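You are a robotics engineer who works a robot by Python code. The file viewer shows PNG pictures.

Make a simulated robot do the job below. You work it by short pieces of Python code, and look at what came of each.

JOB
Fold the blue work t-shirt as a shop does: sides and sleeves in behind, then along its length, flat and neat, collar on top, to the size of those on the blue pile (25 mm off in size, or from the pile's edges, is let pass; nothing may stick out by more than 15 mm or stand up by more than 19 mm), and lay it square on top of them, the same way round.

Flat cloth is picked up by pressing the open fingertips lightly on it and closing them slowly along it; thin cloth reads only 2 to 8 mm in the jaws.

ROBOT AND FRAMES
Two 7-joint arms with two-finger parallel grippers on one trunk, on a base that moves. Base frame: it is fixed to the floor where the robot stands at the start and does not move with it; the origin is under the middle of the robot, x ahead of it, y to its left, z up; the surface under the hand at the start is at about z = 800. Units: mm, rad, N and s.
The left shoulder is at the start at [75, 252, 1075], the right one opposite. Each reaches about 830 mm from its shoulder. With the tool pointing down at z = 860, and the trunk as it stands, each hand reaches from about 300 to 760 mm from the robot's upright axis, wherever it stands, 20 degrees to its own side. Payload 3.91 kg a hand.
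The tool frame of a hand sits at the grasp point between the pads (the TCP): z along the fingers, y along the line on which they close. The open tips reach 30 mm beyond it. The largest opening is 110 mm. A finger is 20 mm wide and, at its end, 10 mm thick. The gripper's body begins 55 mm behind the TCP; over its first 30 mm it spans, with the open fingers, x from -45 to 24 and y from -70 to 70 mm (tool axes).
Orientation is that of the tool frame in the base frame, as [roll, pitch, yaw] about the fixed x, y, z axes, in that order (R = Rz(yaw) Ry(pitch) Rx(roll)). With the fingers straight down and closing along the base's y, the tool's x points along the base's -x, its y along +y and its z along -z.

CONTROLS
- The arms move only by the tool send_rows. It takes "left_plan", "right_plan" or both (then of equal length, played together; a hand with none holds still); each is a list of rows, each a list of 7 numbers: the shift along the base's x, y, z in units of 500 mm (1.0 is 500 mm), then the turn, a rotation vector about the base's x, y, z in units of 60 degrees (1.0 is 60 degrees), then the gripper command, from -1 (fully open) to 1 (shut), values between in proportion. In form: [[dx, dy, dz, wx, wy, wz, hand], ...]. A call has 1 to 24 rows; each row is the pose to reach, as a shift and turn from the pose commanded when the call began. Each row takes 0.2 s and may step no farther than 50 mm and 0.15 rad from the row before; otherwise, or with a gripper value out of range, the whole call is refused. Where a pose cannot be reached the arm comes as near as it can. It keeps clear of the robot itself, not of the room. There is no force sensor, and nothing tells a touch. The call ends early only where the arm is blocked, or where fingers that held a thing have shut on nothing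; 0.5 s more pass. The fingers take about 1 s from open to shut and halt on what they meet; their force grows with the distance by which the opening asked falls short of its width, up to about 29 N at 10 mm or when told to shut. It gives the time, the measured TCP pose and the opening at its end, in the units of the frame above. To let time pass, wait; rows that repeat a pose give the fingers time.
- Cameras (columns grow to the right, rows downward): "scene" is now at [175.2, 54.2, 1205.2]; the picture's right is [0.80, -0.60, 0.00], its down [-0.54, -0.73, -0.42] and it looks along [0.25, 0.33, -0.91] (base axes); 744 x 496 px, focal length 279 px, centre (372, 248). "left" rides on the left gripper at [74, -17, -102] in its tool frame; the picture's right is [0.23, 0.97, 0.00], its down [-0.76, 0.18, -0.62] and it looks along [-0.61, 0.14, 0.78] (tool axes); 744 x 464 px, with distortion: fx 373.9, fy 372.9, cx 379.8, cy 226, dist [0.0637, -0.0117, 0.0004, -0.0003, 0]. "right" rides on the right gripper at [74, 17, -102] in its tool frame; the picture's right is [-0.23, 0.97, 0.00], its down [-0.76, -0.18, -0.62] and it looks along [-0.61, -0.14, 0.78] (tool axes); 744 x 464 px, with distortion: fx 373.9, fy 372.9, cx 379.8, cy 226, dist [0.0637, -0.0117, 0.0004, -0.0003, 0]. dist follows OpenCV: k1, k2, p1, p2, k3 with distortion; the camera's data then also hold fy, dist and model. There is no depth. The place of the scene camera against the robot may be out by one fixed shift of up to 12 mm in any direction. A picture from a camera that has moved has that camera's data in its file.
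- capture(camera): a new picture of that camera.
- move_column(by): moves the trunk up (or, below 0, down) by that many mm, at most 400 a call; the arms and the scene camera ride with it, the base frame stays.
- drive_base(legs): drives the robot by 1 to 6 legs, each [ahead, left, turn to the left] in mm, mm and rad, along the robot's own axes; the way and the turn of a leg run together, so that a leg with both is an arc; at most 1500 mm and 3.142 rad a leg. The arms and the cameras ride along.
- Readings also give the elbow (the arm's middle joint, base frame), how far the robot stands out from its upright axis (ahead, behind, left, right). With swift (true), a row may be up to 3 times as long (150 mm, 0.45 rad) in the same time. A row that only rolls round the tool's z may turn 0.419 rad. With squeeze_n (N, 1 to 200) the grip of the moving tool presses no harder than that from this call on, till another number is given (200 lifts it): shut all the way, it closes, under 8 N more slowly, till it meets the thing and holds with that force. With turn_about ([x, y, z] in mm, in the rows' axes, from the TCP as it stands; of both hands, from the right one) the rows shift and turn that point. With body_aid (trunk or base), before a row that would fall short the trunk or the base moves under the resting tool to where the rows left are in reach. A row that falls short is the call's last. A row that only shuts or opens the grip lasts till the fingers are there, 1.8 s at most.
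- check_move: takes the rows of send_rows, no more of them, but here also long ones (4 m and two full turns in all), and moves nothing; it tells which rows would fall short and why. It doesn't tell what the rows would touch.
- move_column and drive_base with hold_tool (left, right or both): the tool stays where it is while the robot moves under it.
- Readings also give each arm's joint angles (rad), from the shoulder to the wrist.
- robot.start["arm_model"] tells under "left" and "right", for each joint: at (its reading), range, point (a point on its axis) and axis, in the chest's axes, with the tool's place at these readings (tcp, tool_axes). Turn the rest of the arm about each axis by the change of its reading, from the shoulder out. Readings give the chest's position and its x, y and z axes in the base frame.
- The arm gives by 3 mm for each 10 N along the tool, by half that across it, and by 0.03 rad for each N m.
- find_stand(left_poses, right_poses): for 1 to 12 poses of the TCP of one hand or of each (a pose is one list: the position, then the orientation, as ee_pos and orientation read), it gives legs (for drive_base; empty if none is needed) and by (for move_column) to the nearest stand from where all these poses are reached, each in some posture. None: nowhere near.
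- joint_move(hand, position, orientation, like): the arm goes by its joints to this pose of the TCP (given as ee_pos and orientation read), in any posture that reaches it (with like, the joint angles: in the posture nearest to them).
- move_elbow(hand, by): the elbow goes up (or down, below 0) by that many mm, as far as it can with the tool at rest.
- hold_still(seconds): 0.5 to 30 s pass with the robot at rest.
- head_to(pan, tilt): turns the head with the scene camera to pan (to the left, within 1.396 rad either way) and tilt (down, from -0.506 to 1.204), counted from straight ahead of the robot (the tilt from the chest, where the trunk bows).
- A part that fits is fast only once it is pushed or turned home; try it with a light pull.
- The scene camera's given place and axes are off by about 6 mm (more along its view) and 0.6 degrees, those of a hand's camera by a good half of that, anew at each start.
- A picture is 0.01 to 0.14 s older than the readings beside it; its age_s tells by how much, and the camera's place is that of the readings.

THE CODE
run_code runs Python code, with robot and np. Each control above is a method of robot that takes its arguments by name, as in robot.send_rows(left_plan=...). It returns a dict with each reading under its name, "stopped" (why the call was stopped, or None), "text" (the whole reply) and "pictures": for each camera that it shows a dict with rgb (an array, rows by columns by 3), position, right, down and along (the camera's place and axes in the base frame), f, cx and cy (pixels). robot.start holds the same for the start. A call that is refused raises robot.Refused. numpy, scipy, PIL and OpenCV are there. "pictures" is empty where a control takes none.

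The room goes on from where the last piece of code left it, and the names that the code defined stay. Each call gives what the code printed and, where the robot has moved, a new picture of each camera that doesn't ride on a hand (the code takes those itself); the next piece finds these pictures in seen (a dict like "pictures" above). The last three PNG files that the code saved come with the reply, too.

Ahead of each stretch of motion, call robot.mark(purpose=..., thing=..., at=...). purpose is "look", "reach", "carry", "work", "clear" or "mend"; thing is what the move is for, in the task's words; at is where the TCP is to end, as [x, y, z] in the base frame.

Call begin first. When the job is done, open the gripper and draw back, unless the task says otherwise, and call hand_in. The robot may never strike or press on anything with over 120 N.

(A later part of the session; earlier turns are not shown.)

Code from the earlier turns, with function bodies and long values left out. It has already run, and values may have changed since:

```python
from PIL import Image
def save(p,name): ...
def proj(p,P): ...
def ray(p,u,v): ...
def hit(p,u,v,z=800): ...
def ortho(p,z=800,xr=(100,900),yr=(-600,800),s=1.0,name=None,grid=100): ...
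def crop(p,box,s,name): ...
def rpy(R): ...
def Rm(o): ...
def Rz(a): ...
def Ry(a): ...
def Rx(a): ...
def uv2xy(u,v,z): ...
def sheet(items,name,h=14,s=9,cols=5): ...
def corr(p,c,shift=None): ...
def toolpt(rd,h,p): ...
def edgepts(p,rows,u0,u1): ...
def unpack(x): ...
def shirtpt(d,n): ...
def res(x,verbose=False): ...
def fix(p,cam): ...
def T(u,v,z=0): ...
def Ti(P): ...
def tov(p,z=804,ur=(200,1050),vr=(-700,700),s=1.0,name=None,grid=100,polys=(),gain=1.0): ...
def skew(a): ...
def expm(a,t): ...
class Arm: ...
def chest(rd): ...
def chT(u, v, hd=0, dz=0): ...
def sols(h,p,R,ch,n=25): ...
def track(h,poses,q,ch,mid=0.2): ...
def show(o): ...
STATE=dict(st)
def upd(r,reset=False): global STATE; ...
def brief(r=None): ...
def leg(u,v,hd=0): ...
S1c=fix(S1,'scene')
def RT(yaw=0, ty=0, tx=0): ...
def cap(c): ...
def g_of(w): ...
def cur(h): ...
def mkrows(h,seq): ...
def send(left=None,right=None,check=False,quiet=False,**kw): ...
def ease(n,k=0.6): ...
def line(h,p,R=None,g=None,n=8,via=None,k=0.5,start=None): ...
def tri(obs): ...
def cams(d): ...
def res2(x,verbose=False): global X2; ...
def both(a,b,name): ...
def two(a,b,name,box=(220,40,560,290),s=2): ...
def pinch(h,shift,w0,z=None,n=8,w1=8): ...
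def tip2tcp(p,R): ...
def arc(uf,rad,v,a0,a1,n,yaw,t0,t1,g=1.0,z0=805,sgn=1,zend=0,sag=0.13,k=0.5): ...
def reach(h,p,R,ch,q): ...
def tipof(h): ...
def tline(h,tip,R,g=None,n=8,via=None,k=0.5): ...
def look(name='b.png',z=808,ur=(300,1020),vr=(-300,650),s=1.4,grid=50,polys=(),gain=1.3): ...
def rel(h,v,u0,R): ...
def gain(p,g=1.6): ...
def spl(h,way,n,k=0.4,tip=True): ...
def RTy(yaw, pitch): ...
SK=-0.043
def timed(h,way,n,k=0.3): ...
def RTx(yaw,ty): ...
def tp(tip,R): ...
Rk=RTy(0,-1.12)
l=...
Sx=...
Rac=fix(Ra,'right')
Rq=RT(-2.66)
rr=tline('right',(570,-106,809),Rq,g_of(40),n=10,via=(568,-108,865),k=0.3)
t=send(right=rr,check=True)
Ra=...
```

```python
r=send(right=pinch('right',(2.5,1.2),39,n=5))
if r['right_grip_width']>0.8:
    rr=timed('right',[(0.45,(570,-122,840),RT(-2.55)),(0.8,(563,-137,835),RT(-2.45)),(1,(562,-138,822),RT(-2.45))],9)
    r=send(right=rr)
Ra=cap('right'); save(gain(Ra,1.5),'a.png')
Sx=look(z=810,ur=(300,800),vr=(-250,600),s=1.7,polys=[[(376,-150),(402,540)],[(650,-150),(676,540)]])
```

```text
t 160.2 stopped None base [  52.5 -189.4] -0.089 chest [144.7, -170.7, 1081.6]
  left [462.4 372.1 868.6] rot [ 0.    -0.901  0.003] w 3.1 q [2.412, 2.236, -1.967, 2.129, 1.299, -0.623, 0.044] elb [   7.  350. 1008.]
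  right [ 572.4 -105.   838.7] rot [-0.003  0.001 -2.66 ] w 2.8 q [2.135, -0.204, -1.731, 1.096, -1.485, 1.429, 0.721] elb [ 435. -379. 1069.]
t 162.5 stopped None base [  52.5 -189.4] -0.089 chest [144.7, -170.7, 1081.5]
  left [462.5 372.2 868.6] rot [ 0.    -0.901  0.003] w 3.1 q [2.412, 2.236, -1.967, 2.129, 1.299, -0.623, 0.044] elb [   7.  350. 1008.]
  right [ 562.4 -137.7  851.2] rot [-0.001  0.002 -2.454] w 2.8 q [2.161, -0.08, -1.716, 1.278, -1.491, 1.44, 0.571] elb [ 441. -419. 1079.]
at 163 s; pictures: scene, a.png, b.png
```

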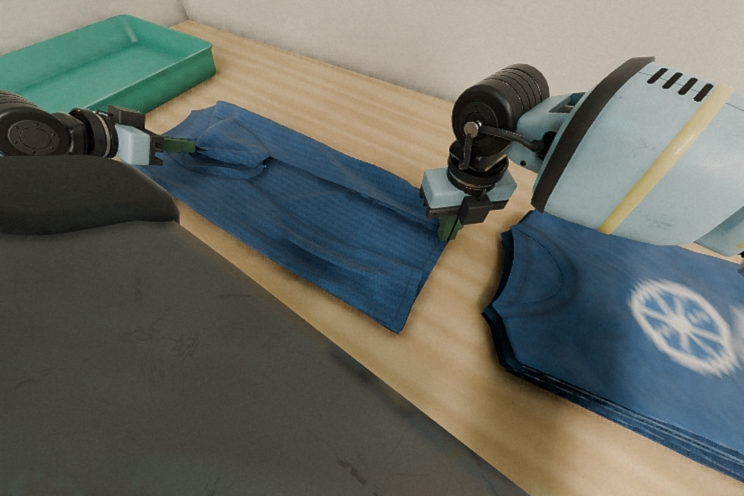

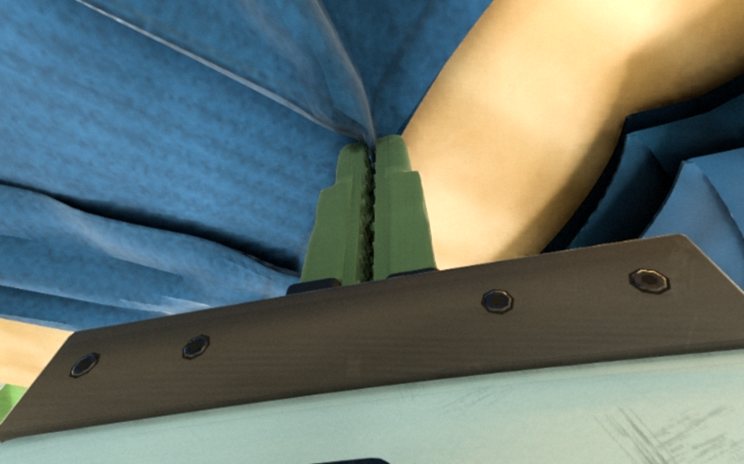

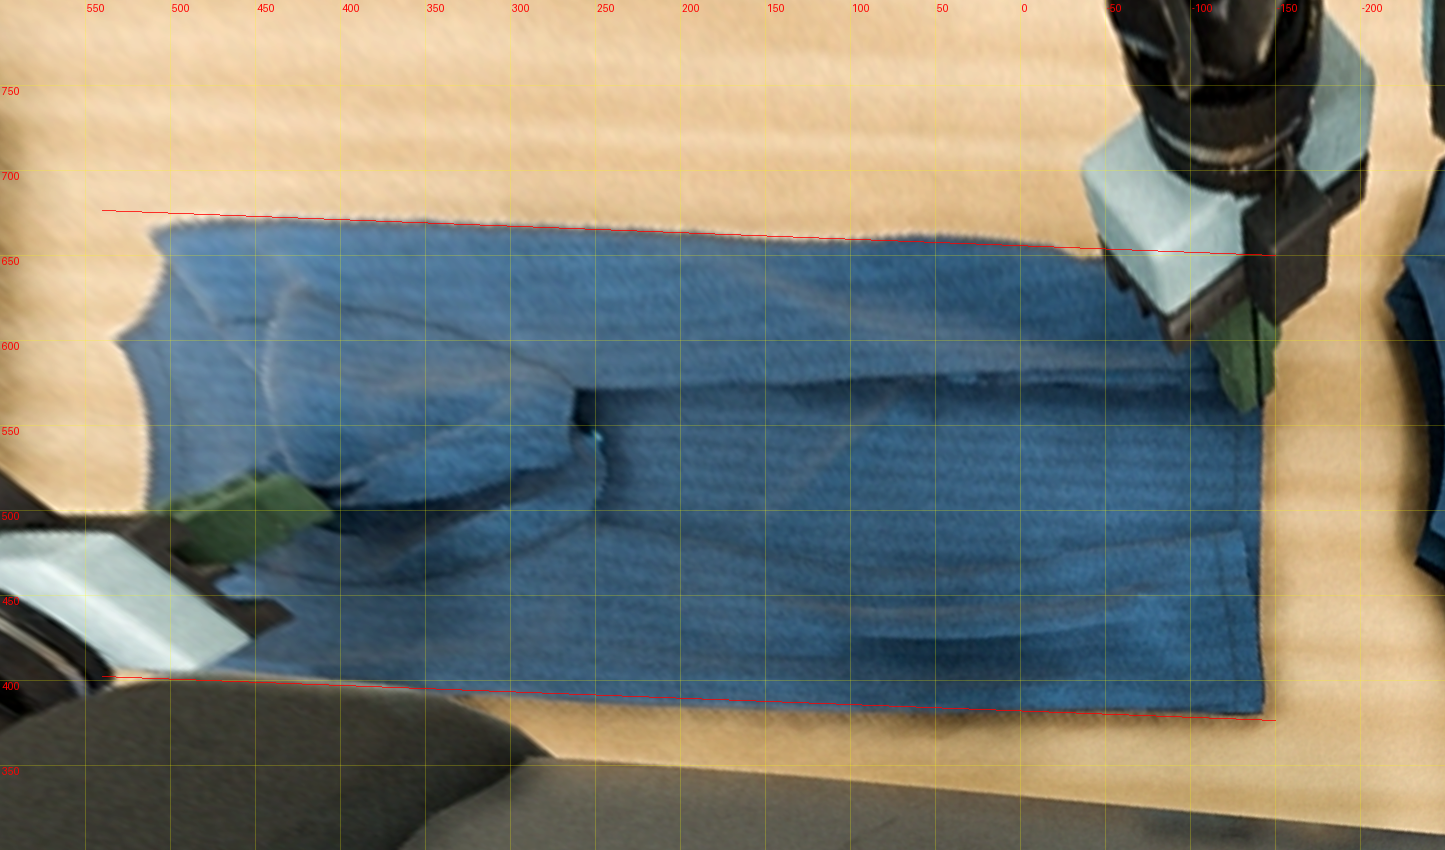

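```python
robot.mark(purpose="clear",thing="far flap of the blue t-shirt",at=list(T(450,330,900)))
Rk=RTy(0,-1.0); Rq=RT(-2.45)
def W(tip,R,w): return (tip2tcp(tip,R),R,g_of(w) if w>0 else 1.0)
l=[W((479,372,846),RTy(0,-0.95),0),W((472,372,842),Rk,0),W((468,372,842),Rk,20),W((462,372,843),Rk,45),W((452,372,845),Rk,55),W((440,372,850),Rk,55)]
rr=[W((562,-137,818),Rq,0),W((562,-136,814),Rq,0),W((562,-136,815),Rq,20),W((560,-137,817),Rq,40),W((556,-140,823),Rq,45),W((550,-143,833),Rq,45)]
l+=line('left',(480,300,925),RTy(-0.4,-0.45),g_of(42),n=7,via=(410,360,905),start=l[-1])
rr+=line('right',(450,-150,910),RT(-1.75),g_of(42),n=7,via=(530,-150,905),start=rr[-1])
t=send(left=l,right=rr,check=True)
if 'every' in t:
    r=send(left=l,right=rr)
    La=cap('left');Ra=cap('right'); Lac=fix(La,'left');Rac=fix(Ra,'right'); both(gain(La,1.4),gain(Ra,1.4),'a.png')
    Sx=look(z=810,ur=(300,800),vr=(-250,600),s=1.7,polys=[[(376,-150),(402,540)],[(650,-150),(676,540)]])
```

```text
every row is in reach
t 165.6 stopped None base [  52.5 -189.4] -0.089 chest [144.9, -170.8, 1080.7]
  left [479.7 299.4 925.5] rot [-0.086 -0.442 -0.392] w 43.0 q [2.079, 1.909, -1.452, 2.094, 1.676, -1.183, -0.129] elb [ 100.  387. 1078.]
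  right [ 450.  -150.5  909.9] rot [ 0.002 -0.001 -1.749] w 41.6 q [2.274, 0.04, -1.621, 1.77, -1.436, 1.497, 0.239] elb [ 439. -458. 1118.]
at 166 s; pictures: scene, a.png, b.png
```

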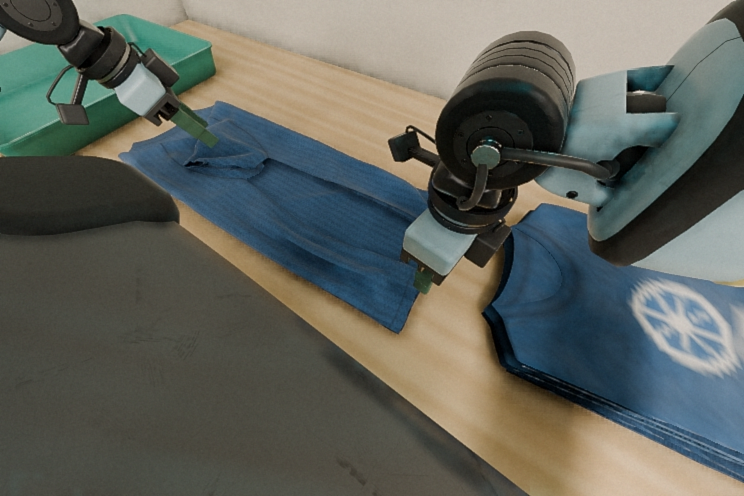

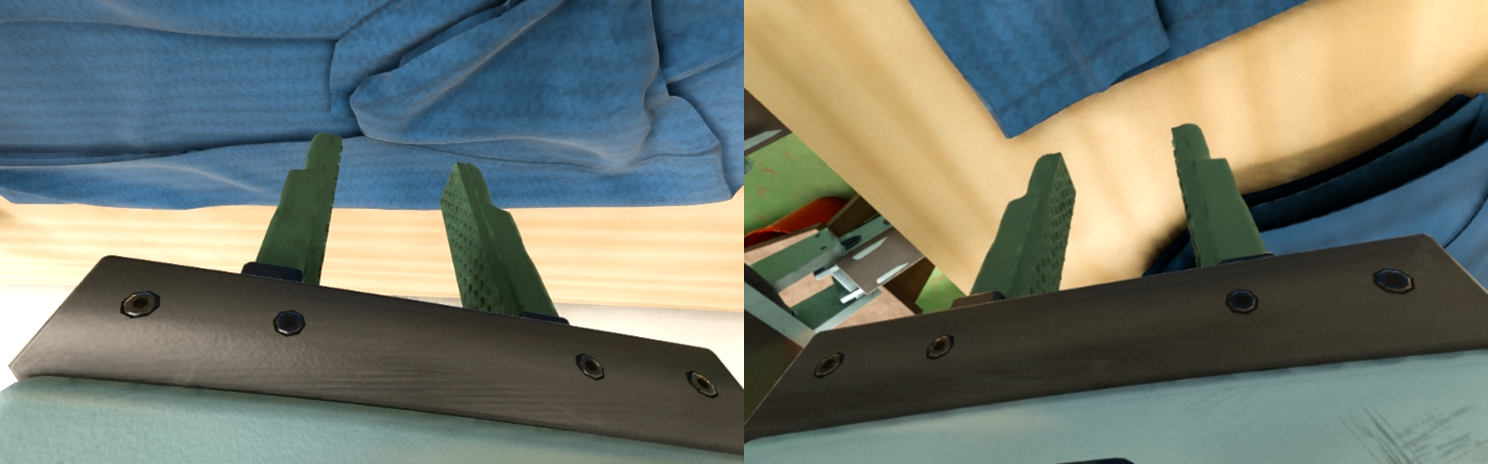

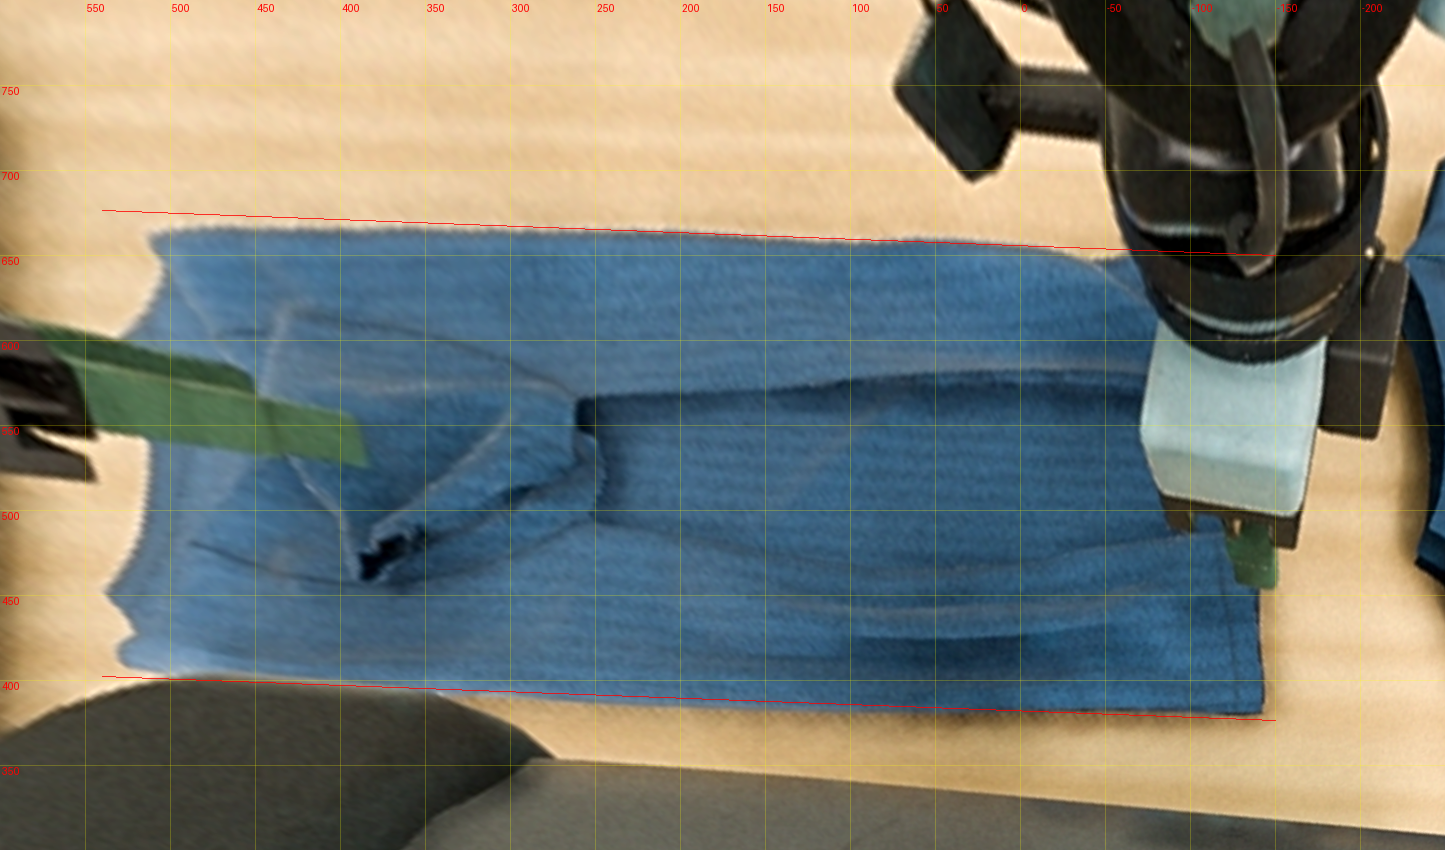

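```python
print('room corner',Ti(hit(Sx,187,20,802)),'grey top',[Ti(hit(S1c,28,272,z)).round(0) for z in(600,700,760,790)])
print('heights',tri([(Lac,648,128),(Sx,*proj(Sx,T(620,432,810)))]),tri([(Lac,352,97),(Sx,*proj(Sx,T(528,263,810)))]),tri([(Lac,732,203),(Sx,*proj(Sx,T(661,511,810)))]))
def RH(tx): return Rx(tx)@RT(-np.pi/2)
qL_=np.array(STATE['left_joint angles']); qR_=np.array(STATE['right_joint angles'])
ch1=chT(52.5,-189.4,-0.089); ch2=chT(60,225,0.05)
for h,u,q,tt,te in(('left',622,qL_,-0.55,-0.95),('right',409,qR_,0.35,-0.7)):
    print(h)
    o=track(h,[tp((u,-126,808),RH(.45)),tp((u,-190,930),RH(.35)),tp((u,-255,1015),RH(.1 if h=='left' else .35)),tp((u,-130,1110),RH(-.3 if h=='left' else .35)),tp((u,20,1105),RH(tt))],q,ch1); show(o); q=o[-1][0]
    print(' drive')
    for s in(.33,.66,1): o=track(h,[tp((u,20,1105),RH(tt))],q,chT(52.5+7*s,-189+414*s,-.089+.139*s)); show(o); q=o[-1][0]
    print(' down')
    show(track(h,[tp((u,120,1010),RH((tt*2+te)/3)),tp((u,220,915),RH((tt+2*te)/3)),tp((u,300,835),RH(te))],q,ch2))
```

```text
room corner [970.265 995.517 802.   ] grey top [array([274., 810., 600.]), array([266., 665., 700.]), array([261., 579., 760.]), array([259., 535., 790.])]
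heights (array([625.7, 450.5, 787.4]), [array([ 2.1, 15.7]), array([0.2, 5.1])]) (array([524.7, 255.5, 818.4]), [array([-0.8, -3.5]), array([ 0.2, -1. ])]) (array([658.2, 505.9, 816.3]), [array([-2.3, -3.8]), array([-0.5, -1.4])])
left
    [ 2.08  0.16 -1.73  1.25  1.42 -1.82 -0.39] 0.0 0.0 elbow [ 480.   48. 1057.]
    [ 2.33  0.02 -1.72  1.1   1.68 -1.85 -0.44] 0.0 0.0 elbow [ 470.    4. 1140.]
    [ 2.43 -0.06 -1.59  0.91  1.8  -1.82 -0.5 ] 0.0 0.0 elbow [ 455.  -23. 1177.]
    [ 2.46  0.46 -1.35  1.29  1.95 -1.75 -0.53] 0.0 0.0 elbow [ 447.  151. 1186.]
    [ 2.33  0.87 -1.21  1.4   2.06 -1.73 -0.76] 0.0 0.0 elbow [ 395.  271. 1134.]
 drive
    [ 2.32  0.54 -1.21  1.37  1.98 -1.61 -0.56] 0.0 0.0 elbow [ 435.  332. 1145.]
    [ 2.34  0.14 -1.21  1.11  1.88 -1.54 -0.49] 0.0 0.0 elbow [ 452.  355. 1159.]
    [ 2.54 -0.37 -1.57  0.49  2.25 -1.4  -0.7 ] 8.6 0.02 elbow [ 399.  345. 1198.]
 down
    [ 2.25  0.12 -1.44  1.22  1.98 -1.16 -0.55] 0.1 0.0 elbow [ 449.  508. 1122.]
    [ 1.93  0.44 -1.32  1.48  1.89 -1.07 -0.71] 0.0 0.0 elbow [ 422.  612. 1024.]
    [ 1.63  0.6  -1.15  1.47  1.94 -1.06 -1.04] 0.0 0.0 elbow [372. 660. 950.]
right
    [ 1.98  0.25 -1.66  2.04 -1.82  1.08  0.16] 0.0 0.0 elbow [ 422. -529. 1026.]
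    [ 2.2   0.39 -1.45  2.14 -1.46  1.31  0.1 ] 0.0 0.0 elbow [ 410. -573. 1106.]
    [ 2.32  0.57 -1.29  2.14 -1.2   1.45 -0.02] 0.0 0.0 elbow [ 376. -627. 1142.]
    [ 2.51  0.15 -1.23  1.74 -1.12  1.52  0.07] 0.0 0.0 elbow [ 403. -496. 1212.]
    [ 2.59 -0.29 -1.29  1.27 -1.18  1.47  0.01] 0.0 0.0 elbow [ 385. -350. 1224.]
 drive
    [ 2.51  0.16 -1.23  1.77 -1.14  1.51  0.12] 0.0 0.0 elbow [ 419. -347. 1210.]
    [ 2.45  0.61 -1.14  2.06 -1.02  1.61  0.05] 0.0 0.0 elbow [ 399. -335. 1181.]
    [ 2.4   1.09 -1.03  2.16 -0.87  1.77 -0.21] 0.0 0.0 elbow [ 325. -297. 1139.]
 down
    [ 2.46  0.64 -1.38  2.22 -1.11  1.71  0.13] 0.0 0.0 elbow [ 420. -183. 1175.]
    [ 2.45  0.08 -1.71  1.92 -1.2   1.69  0.26] 0.0 0.0 elbow [ 461.   -3. 1180.]
    [ 2.11 -0.37 -1.79  1.34 -1.39  1.98  0.21] 11.7 0.07 elbow [ 436.  140. 1067.]
at 166 s; pictures: none, as the robot has not moved
```

```python
robot.mark(purpose="reach",thing="hem corners of the folded strip",at=list(T(636,-140,836)))
RLh=Rz(SK*0.5)@Rx(0.42)@RT(-np.pi/2,0.06); RRh=Rz(SK*0.5)@Rx(0.42)@RT(-np.pi/2,-0.06)
l=spl('left',[((600,60,905),Rx(0.2)@RT(-1.1,-0.15),g_of(36)),((634,-105,870),RLh,g_of(34)),((636,-126,842),RLh,g_of(34))],17)
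rr=tline('right',(395,-124,842),RRh,g_of(34),n=17,via=(397,-128,880))
t=send(left=l,right=rr,check=True)
if 'every' in t:
    r=send(left=l,right=rr)
    La=cap('left');Ra=cap('right'); Lac=fix(La,'left');Rac=fix(Ra,'right'); both(gain(La,1.4),gain(Ra,1.4),'a.png')
    tov(Lac,z=810,ur=(570,690),vr=(-180,-80),s=6,grid=10,name='b.png',gain=1.4); tov(Rac,z=810,ur=(340,460),vr=(-180,-80),s=6,grid=10,name='c.png',gain=1.4)
```

```text
every row is in reach
t 169.4 stopped None base [  52.5 -189.4] -0.089 chest [145.0, -170.7, 1081.1]
  left [ 637.5 -138.5  868.7] rot [ 0.285  0.374 -1.554] w 33.9 q [2.201, 0.14, -1.796, 1.183, 1.588, -1.803, -0.471] elb [ 487.   44. 1089.]
  right [ 393.1 -136.7  869.7] rot [ 0.379  0.274 -1.584] w 35.7 q [2.115, 0.211, -1.653, 2.147, -1.824, 1.131, 0.367] elb [ 435. -515. 1065.]
at 169 s; pictures: scene, a.png, b.png, c.png
```

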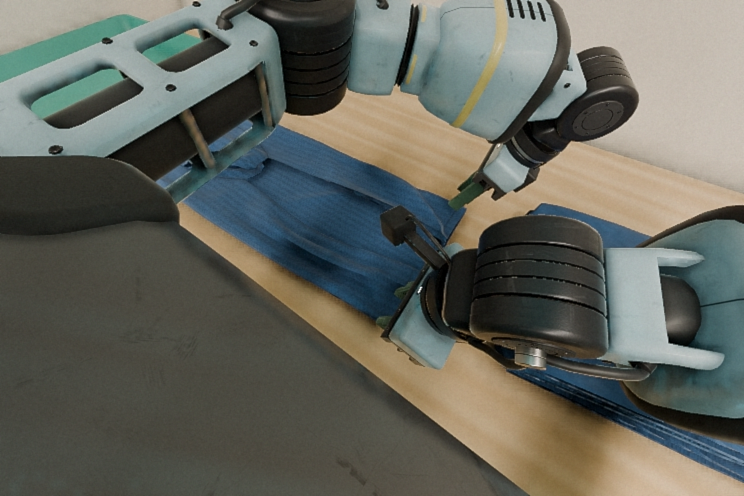

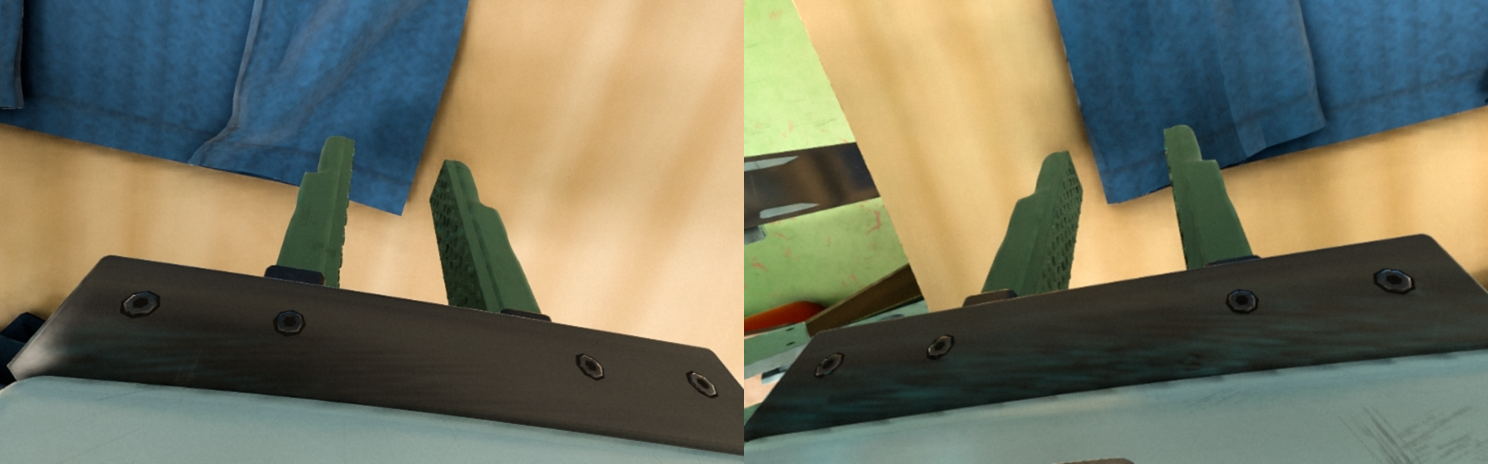

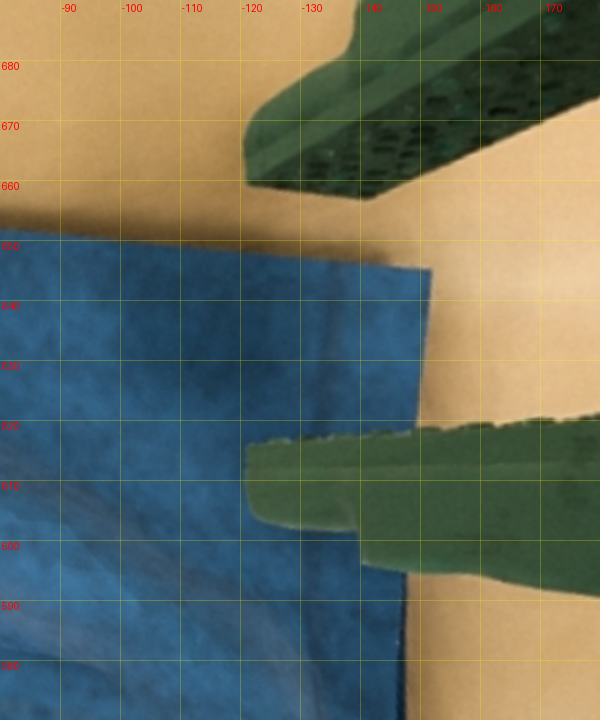

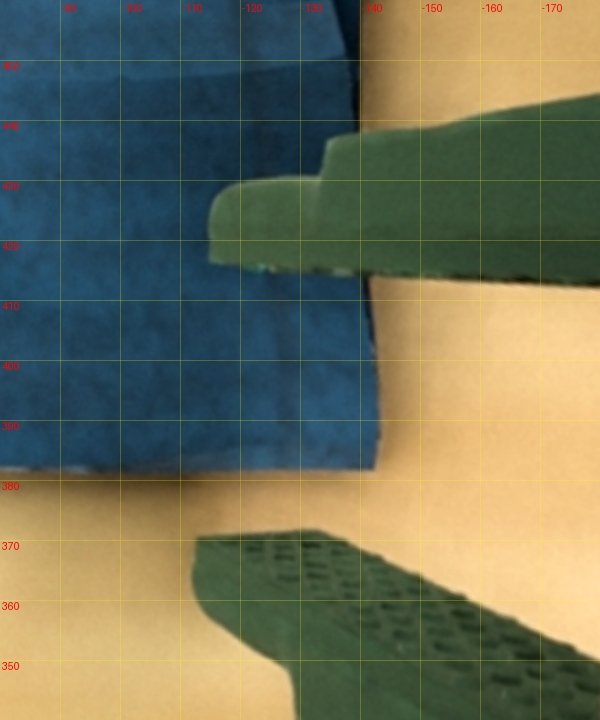

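```python
r=send(left=tline('left',(632,-134,808),RLh,n=5),right=tline('right',(397,-125,807),RRh,g_of(35.7),n=5))
print([Ti(toolpt(STATE,h,(0,0,30))).round(1) for h in('left','right')])
La=cap('left');Ra=cap('right'); two(gain(La,1.4),gain(Ra,1.4),'a.png')
```

```text
t 170.7 stopped None base [  52.6 -189.3] -0.089 chest [144.4, -170.7, 1081.2]
  left [ 633.9 -146.3  838.9] rot [ 0.287  0.374 -1.553] w 33.9 q [2.145, 0.113, -1.806, 1.161, 1.553, -1.77, -0.456] elb [ 487.   34. 1071.]
  right [ 394.8 -136.6  834.2] rot [ 0.381  0.282 -1.584] w 35.7 q [2.046, 0.213, -1.712, 2.126, -1.916, 1.096, 0.36] elb [ 432. -516. 1040.]
[array([ 632.3, -134. ,  811.6]), array([ 396.9, -124.4,  806.9])]
at 171 s; pictures: scene, a.png
```

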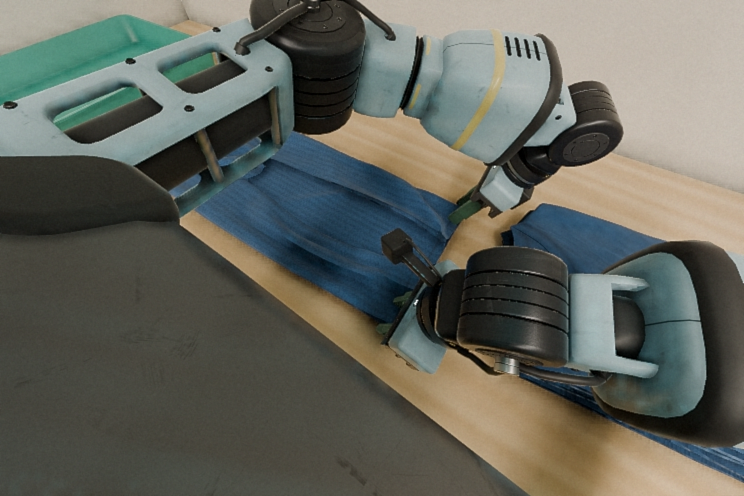

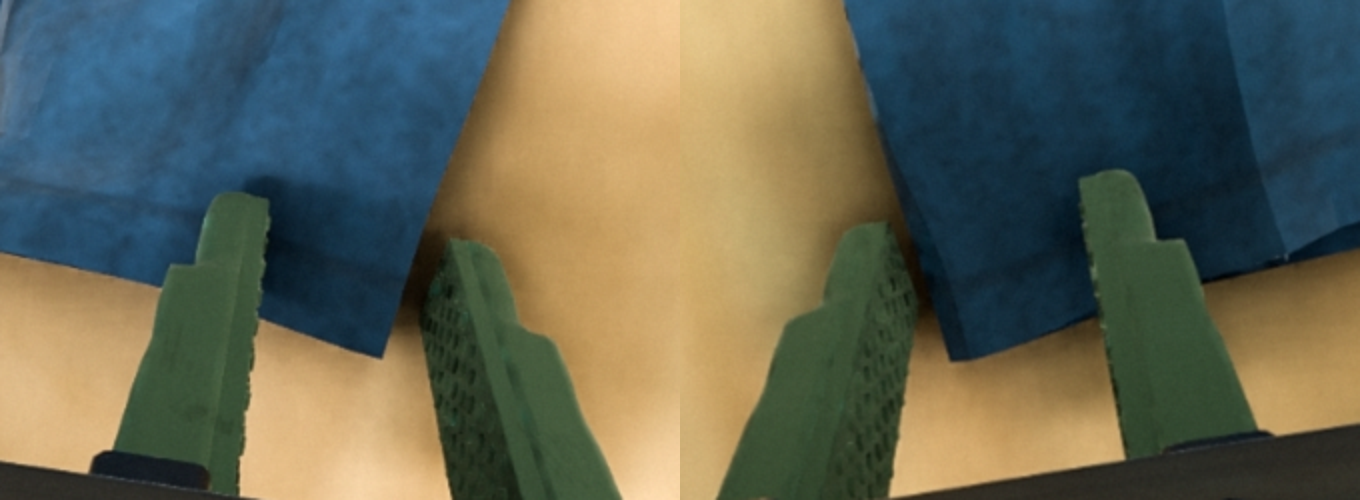

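```python
robot.mark(purpose="work",thing="fold the strip along its length, hem to collar",at=list(T(620,300,850)))
pl,Rl_,gl=cur('left')
r=send(left=[(pl+[0,0,.5],Rl_,gl),(pl+[0,0,1],Rl_,gl)],right=tline('right',(397,-126,803.5),RRh,n=2))
print([Ti(toolpt(STATE,h,(0,0,30))).round(1) for h in('left','right')])
if Ti(toolpt(STATE,'right',(0,0,30)))[2]>804.3:
    r=send(left=pinch('left',(-12,0),34,n=6,w1=11),right=pinch('right',(13,0),35.7,n=6,w1=11))
La=cap('left');Ra=cap('right'); two(gain(La,1.4),gain(Ra,1.4),'a.png')
```

```text
t 171.3 stopped None base [  52.5 -189.4] -0.089 chest [144.0, -170.8, 1081.2]
  left [ 633.8 -146.3  838.9] rot [ 0.287  0.374 -1.553] w 33.9 q [2.145, 0.113, -1.806, 1.159, 1.553, -1.77, -0.456] elb [ 487.   34. 1071.]
  right [ 395.  -137.4  833.5] rot [ 0.385  0.282 -1.582] w 35.3 q [2.042, 0.218, -1.714, 2.128, -1.922, 1.093, 0.358] elb [ 432. -518. 1039.]
[array([ 632.2, -134. ,  811.6]), array([ 397.1, -125.1,  806.2])]
t 177.9 stopped None base [  52.5 -189.4] -0.089 chest [144.0, -171.1, 1081.1]
  left [ 621.7 -146.7  839.9] rot [ 0.286  0.373 -1.555] w 3.8 q [2.149, 0.136, -1.798, 1.229, 1.555, -1.775, -0.41] elb [ 487.   42. 1072.]
  right [ 408.  -137.3  834.2] rot [ 0.387  0.277 -1.577] w 4.9 q [2.046, 0.222, -1.707, 2.091, -1.897, 1.086, 0.305] elb [ 432. -519. 1040.]
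at 178 s; pictures: scene, a.png
```

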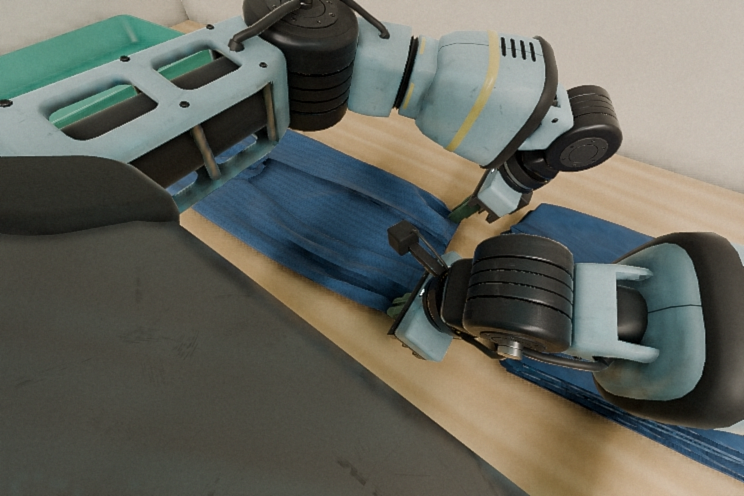

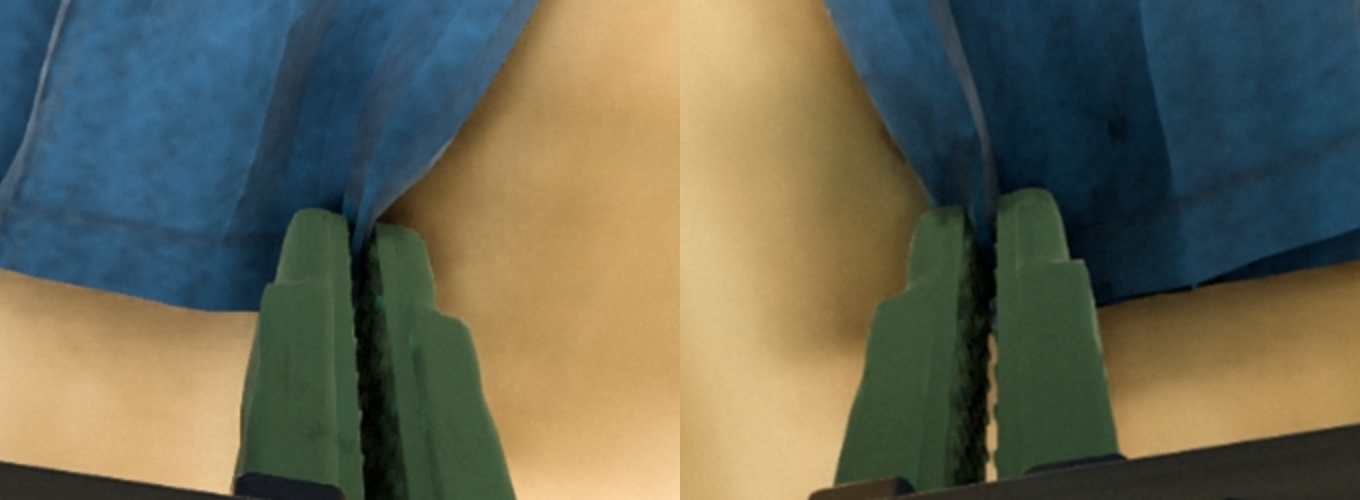

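```python
AX=np.array([0.03,1,0]); AX/=np.linalg.norm(AX)
tl0=tipof('left'); tr0=tipof('right'); tl0[2]=tr0[2]=809; print(tl0,tr0)
def RHs(tx): return Rz(-0.03)@Rx(tx)@RT(-np.pi/2)
def both_path(way,n,k=0.4):
    l=timed('left',[(w[0],tl0+AX*w[1]+[0,0,w[2]],RHs(w[3])) for w in way],n,k)
    rr=timed('right',[(w[0],tr0+AX*w[1]+[0,0,w[2]],RHs(w[4])) for w in way],n,k)
    return l,rr
l,rr=both_path([(0.2,0,35,.38,.38),(0.55,-35,125,.25,.3),(1,-128,208,.05,.25)],14)
t=send(left=l,right=rr,check=True)
if 'every' in t:
    r=send(left=l,right=rr)
    La=cap('left');Ra=cap('right'); both(gain(La,1.4),gain(Ra,1.4),'a.png')
    Sx=look(z=808,ur=(300,800),vr=(-250,600),s=1.7)
```

```text
[ 620. -134.  809.] [ 410. -126.  809.]
every row is in reach
t 181.4 stopped None base [  52.6 -189.3] -0.089 chest [144.9, -170.8, 1080.6]
  left [ 615.7 -263.4 1046.5] rot [ 0.04   0.037 -1.598] w 3.8 q [2.428, -0.028, -1.522, 0.998, 1.782, -1.808, -0.457] elb [ 465.  -11. 1170.]
  right [ 406.5 -261.1 1045.9] rot [ 0.198  0.195 -1.591] w 4.5 q [2.409, 0.511, -1.326, 2.126, -1.164, 1.504, 0.051] elb [ 385. -608. 1162.]
at 182 s; pictures: scene, a.png, b.png
```

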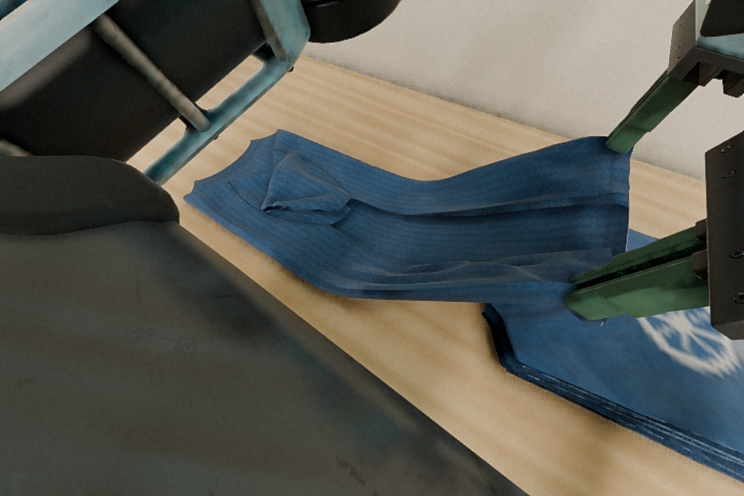

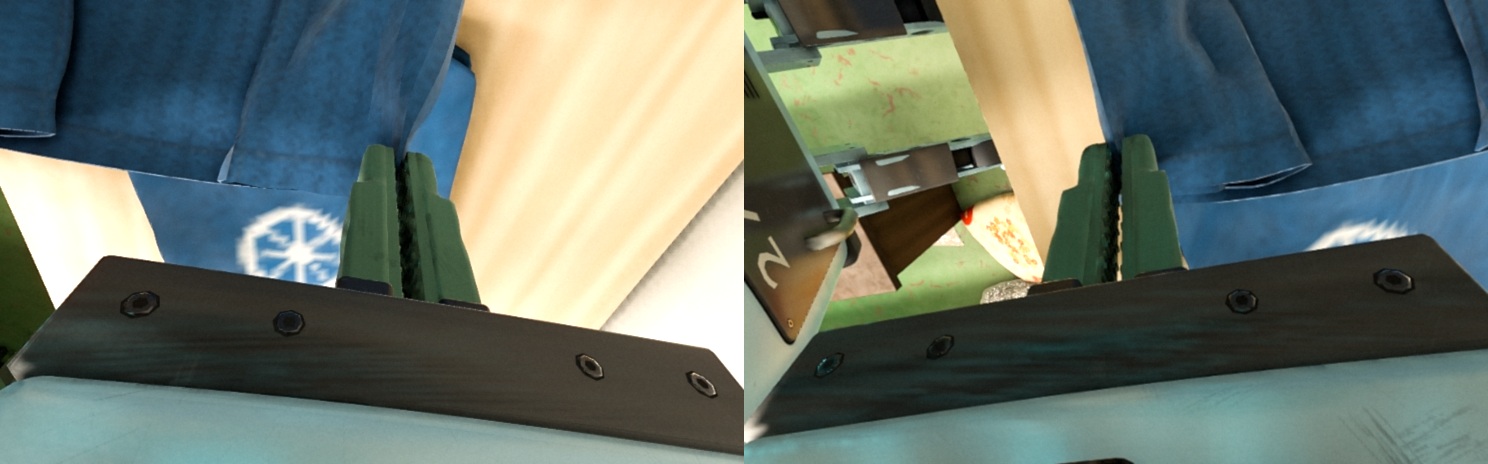

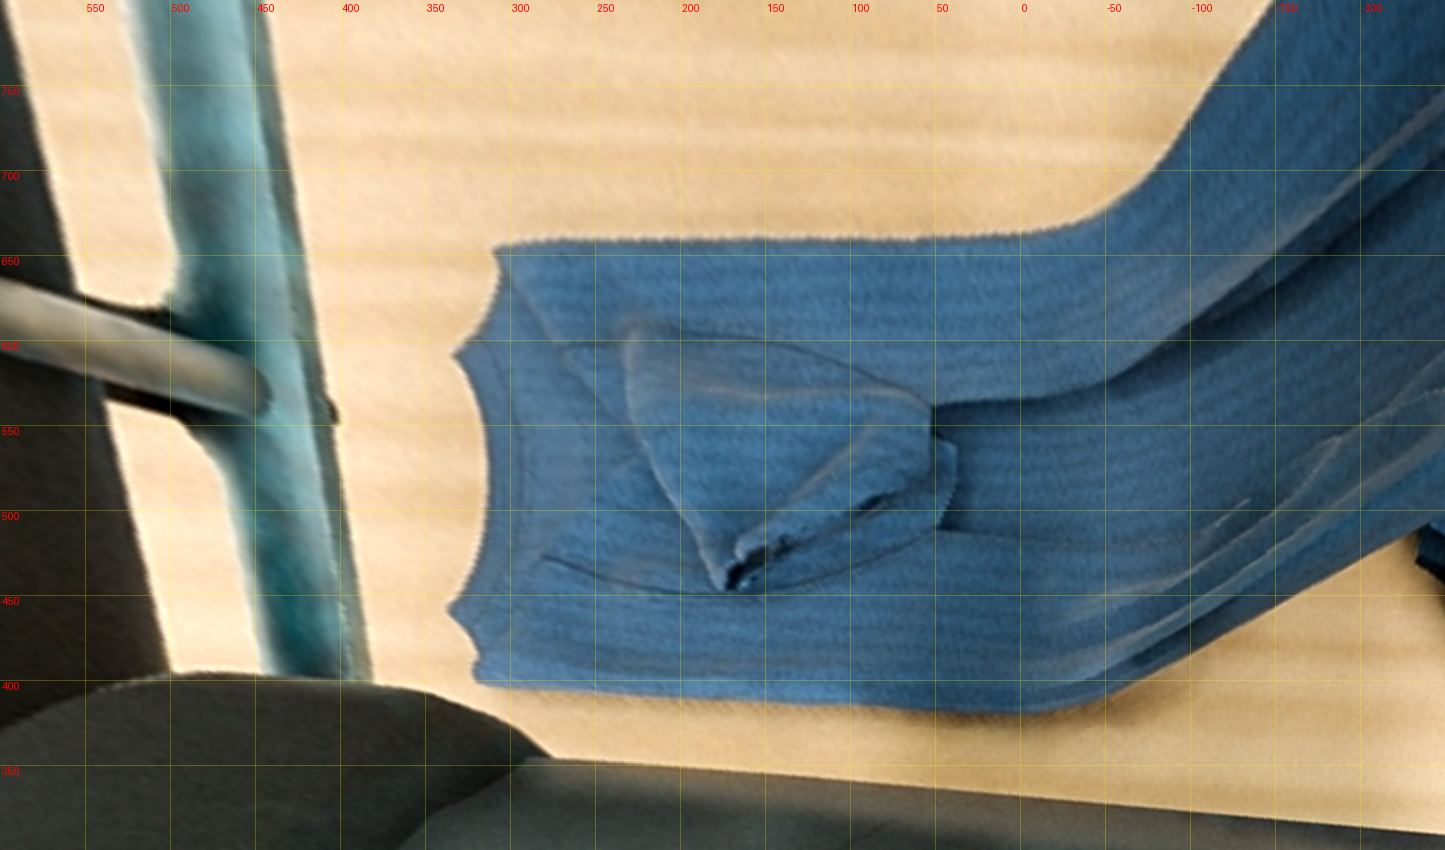

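```python
l,rr=both_path([(0.45,-10,280,-.25,.33),(0.85,105,308,-.5,.35),(1,138,292,-.58,.35)],13)
t=send(left=l,right=rr,check=True)
if 'every' in t:
    r=send(left=l,right=rr)
    La=cap('left');Ra=cap('right'); both(gain(La,1.4),gain(Ra,1.4),'a.png')
    for s in[(60,170,0.03),(60,190,0.05),(70,200,0.0),(60,210,0.1)]:
        print(s)
        for h,u,te in(('left',632,-0.9),('right',422,-0.7)):
            p,R,_=cur(h); show(track(h,[(p,R),tp((u,285,835),RHs(te))],STATE[h+'_joint angles'],chT(*s)))
```

```text
right hand would fall short: row 2, 3, 4, 5, 6, 7, 8, 9, 10, 11, 12, 13 (row 2: the arm would meet the robot's body; short by 5.0 mm and 0.0 rad; the last pose is in reach with the trunk moved by 150.0 mm; with body_aid the robot looks for a place from which the rows are in reach)
at 182 s; pictures: scene
```

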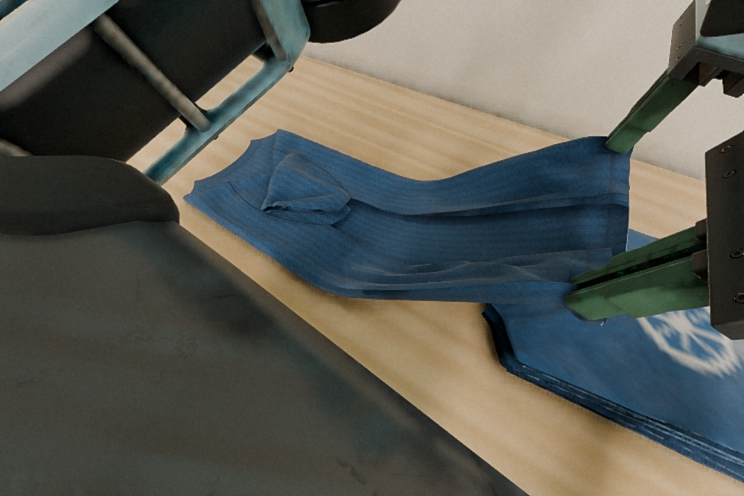

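```python
def RH2(tx,ty=0): return Rz(-0.03)@Rx(tx)@RT(-np.pi/2,ty)
def both_path(way,n,k=0.4):
    l=timed('left',[(w[0],tl0+AX*w[1]+[0,0,w[2]],RH2(*w[3])) for w in way],n,k)
    rr=timed('right',[(w[0],tr0+AX*w[1]+[0,0,w[2]],RH2(*w[4])) for w in way],n,k)
    return l,rr
for ty in(0.25,0.4):
    l,rr=both_path([(0.2,-85,238,(-.15,0),(.3,ty*.6)),(0.5,-10,280,(-.35,0),(.35,ty)),(0.87,105,308,(-.52,0),(.4,ty)),(1,138,292,(-.58,0),(.4,ty))],14)
    print(ty); t=send(left=l,right=rr,check=True)
    show(track('right',[x[:2] for x in rr[3::5]],STATE['right_joint angles'],ch1))
```

```text
0.25
right hand would fall short: row 6, 7, 8, 9, 10, 11, 12, 13, 14 (row 6: the arm would meet the robot's body; short by 11.0 mm and 0.017 rad; the last pose is in reach with the trunk moved by 150.0 mm; with body_aid the robot looks for a place from which the rows are in reach)
    [ 2.4   0.35 -1.3   1.88 -1.03  1.52 -0.02] 0.0 0.0 elbow [ 401. -560. 1172.]
    [ 2.47  0.01 -1.27  1.48 -0.96  1.53 -0.06] 0.0 0.0 elbow [ 412. -447. 1200.]
    [ 2.51 -0.26 -1.31  1.17 -0.98  1.48 -0.13] 0.0 0.0 elbow [ 398. -359. 1203.]
0.4
right hand would fall short: row 12, 13, 14 (row 12: the arm would meet the robot's body; short by 17.0 mm and 0.0 rad; the last pose is in reach with the trunk moved by 150.0 mm; with body_aid the robot looks for a place from which the rows are in reach)
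    [ 2.38  0.33 -1.31  1.81 -0.95  1.55 -0.08] 0.0 0.0 elbow [ 405. -555. 1166.]
    [ 2.45 -0.02 -1.29  1.37 -0.84  1.58 -0.15] 0.0 0.0 elbow [ 415. -439. 1191.]
    [ 2.5  -0.3  -1.33  1.03 -0.84  1.55 -0.24] 0.0 0.0 elbow [ 397. -346. 1196.]
at 182 s; pictures: scene
```

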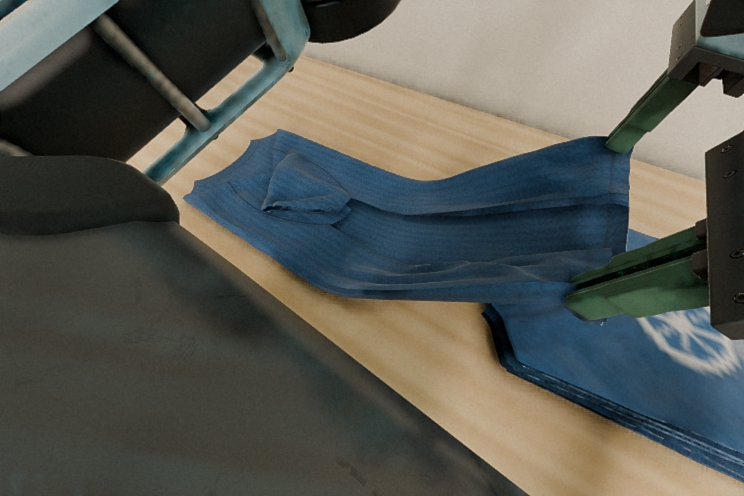

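```python
l,rr=both_path([(0.25,-85,238,(-.15,0),(.3,.26)),(0.62,-10,280,(-.4,0),(.35,.42)),(1,75,306,(-.58,0),(.38,.42))],12)
t=send(left=l,right=rr,check=True)
for h,sq in(('left',l),('right',rr)): show(track(h,[sq[-1][:2]],STATE[h+'_joint angles'],chT(55,110,-0.03)))
if 'every' in t:
    r=send(left=l,right=rr)
    La=cap('left');Ra=cap('right'); both(gain(La,1.4),gain(Ra,1.4),'a.png')
```

```text
every row is in reach
    [ 2.39 -0.14 -1.19  0.76  1.85 -1.51 -0.57] 0.0 0.0 elbow [ 443.  276. 1174.]
    [ 2.4   0.77 -1.23  1.81 -0.66  1.81 -0.3 ] 0.0 0.0 elbow [ 359. -362. 1158.]
t 184.9 stopped None base [  52.5 -189.4] -0.089 chest [144.7, -170.7, 1081.0]
  left [ 622.4  -42.1 1139.9] rot [-0.462 -0.452 -1.553] w 3.8 q [2.314, 0.73, -1.145, 1.422, 2.035, -1.682, -0.632] elb [ 430.  233. 1133.]
  right [ 424.5  -60.9 1140.1] rot [-0.02   0.614 -1.476] w 4.5 q [2.464, -0.127, -1.253, 1.246, -0.848, 1.611, -0.145] elb [ 418. -403. 1188.]
at 185 s; pictures: scene, a.png
```

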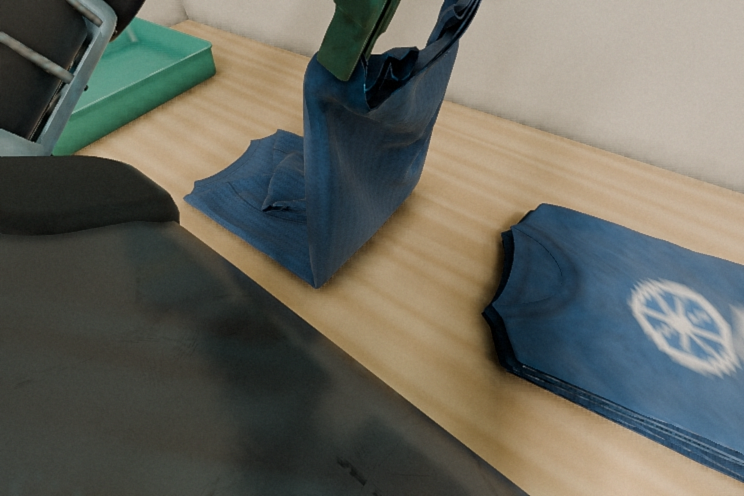

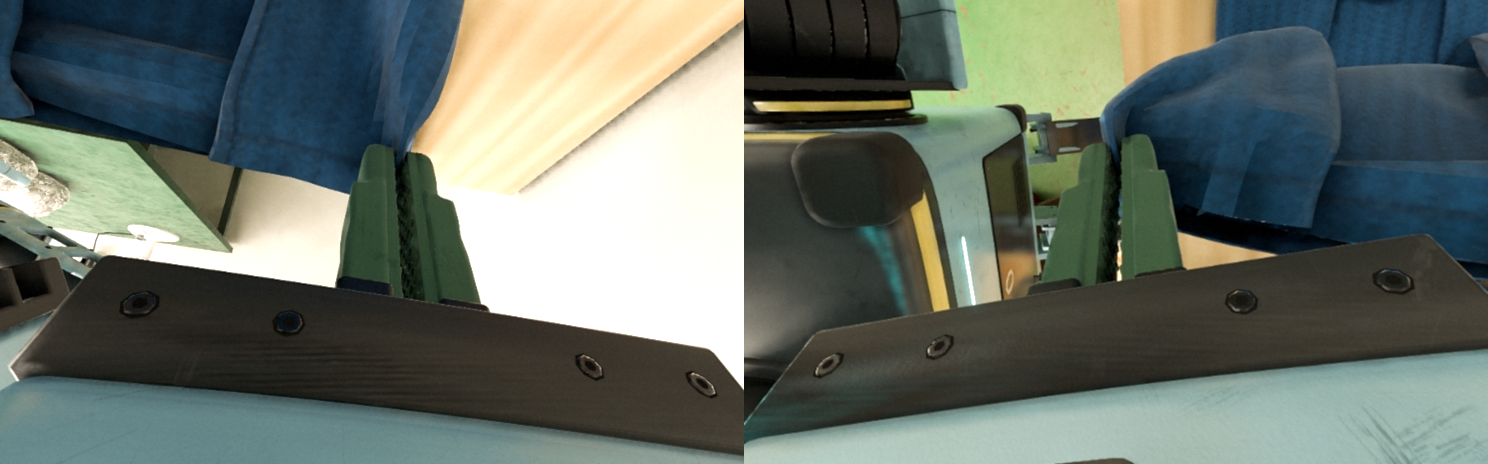

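```python
r=robot.drive_base(legs=[leg(52,120,-0.04)],hold_tool='both'); upd(r,True); brief()
r=robot.head_to(pan=0.1,tilt=1.12); upd(r)
Sx=look(z=808,ur=(300,800),vr=(-250,600),s=1.7)
print(tipof('left'),tipof('right'))
```

```text
t 193.2 stopped None base [ 56.5 130.1] -0.049 chest [92.8, 143.9, 1080.6]
  left [ 623.3  -39.3 1140. ] rot [-0.469 -0.449 -1.554] w 3.8 q [2.428, -0.148, -1.239, 0.744, 1.899, -1.492, -0.555] elb [ 448.  285. 1176.]
  right [ 425.1  -56.9 1140. ] rot [-0.018  0.609 -1.48 ] w 4.5 q [2.314, 0.745, -1.087, 1.806, -0.695, 1.888, -0.241] elb [ 365. -345. 1133.]
[ 622.664  -55.843 1114.956] [ 413.395  -46.33  1114.479]
at 195 s; pictures: scene, b.png
```

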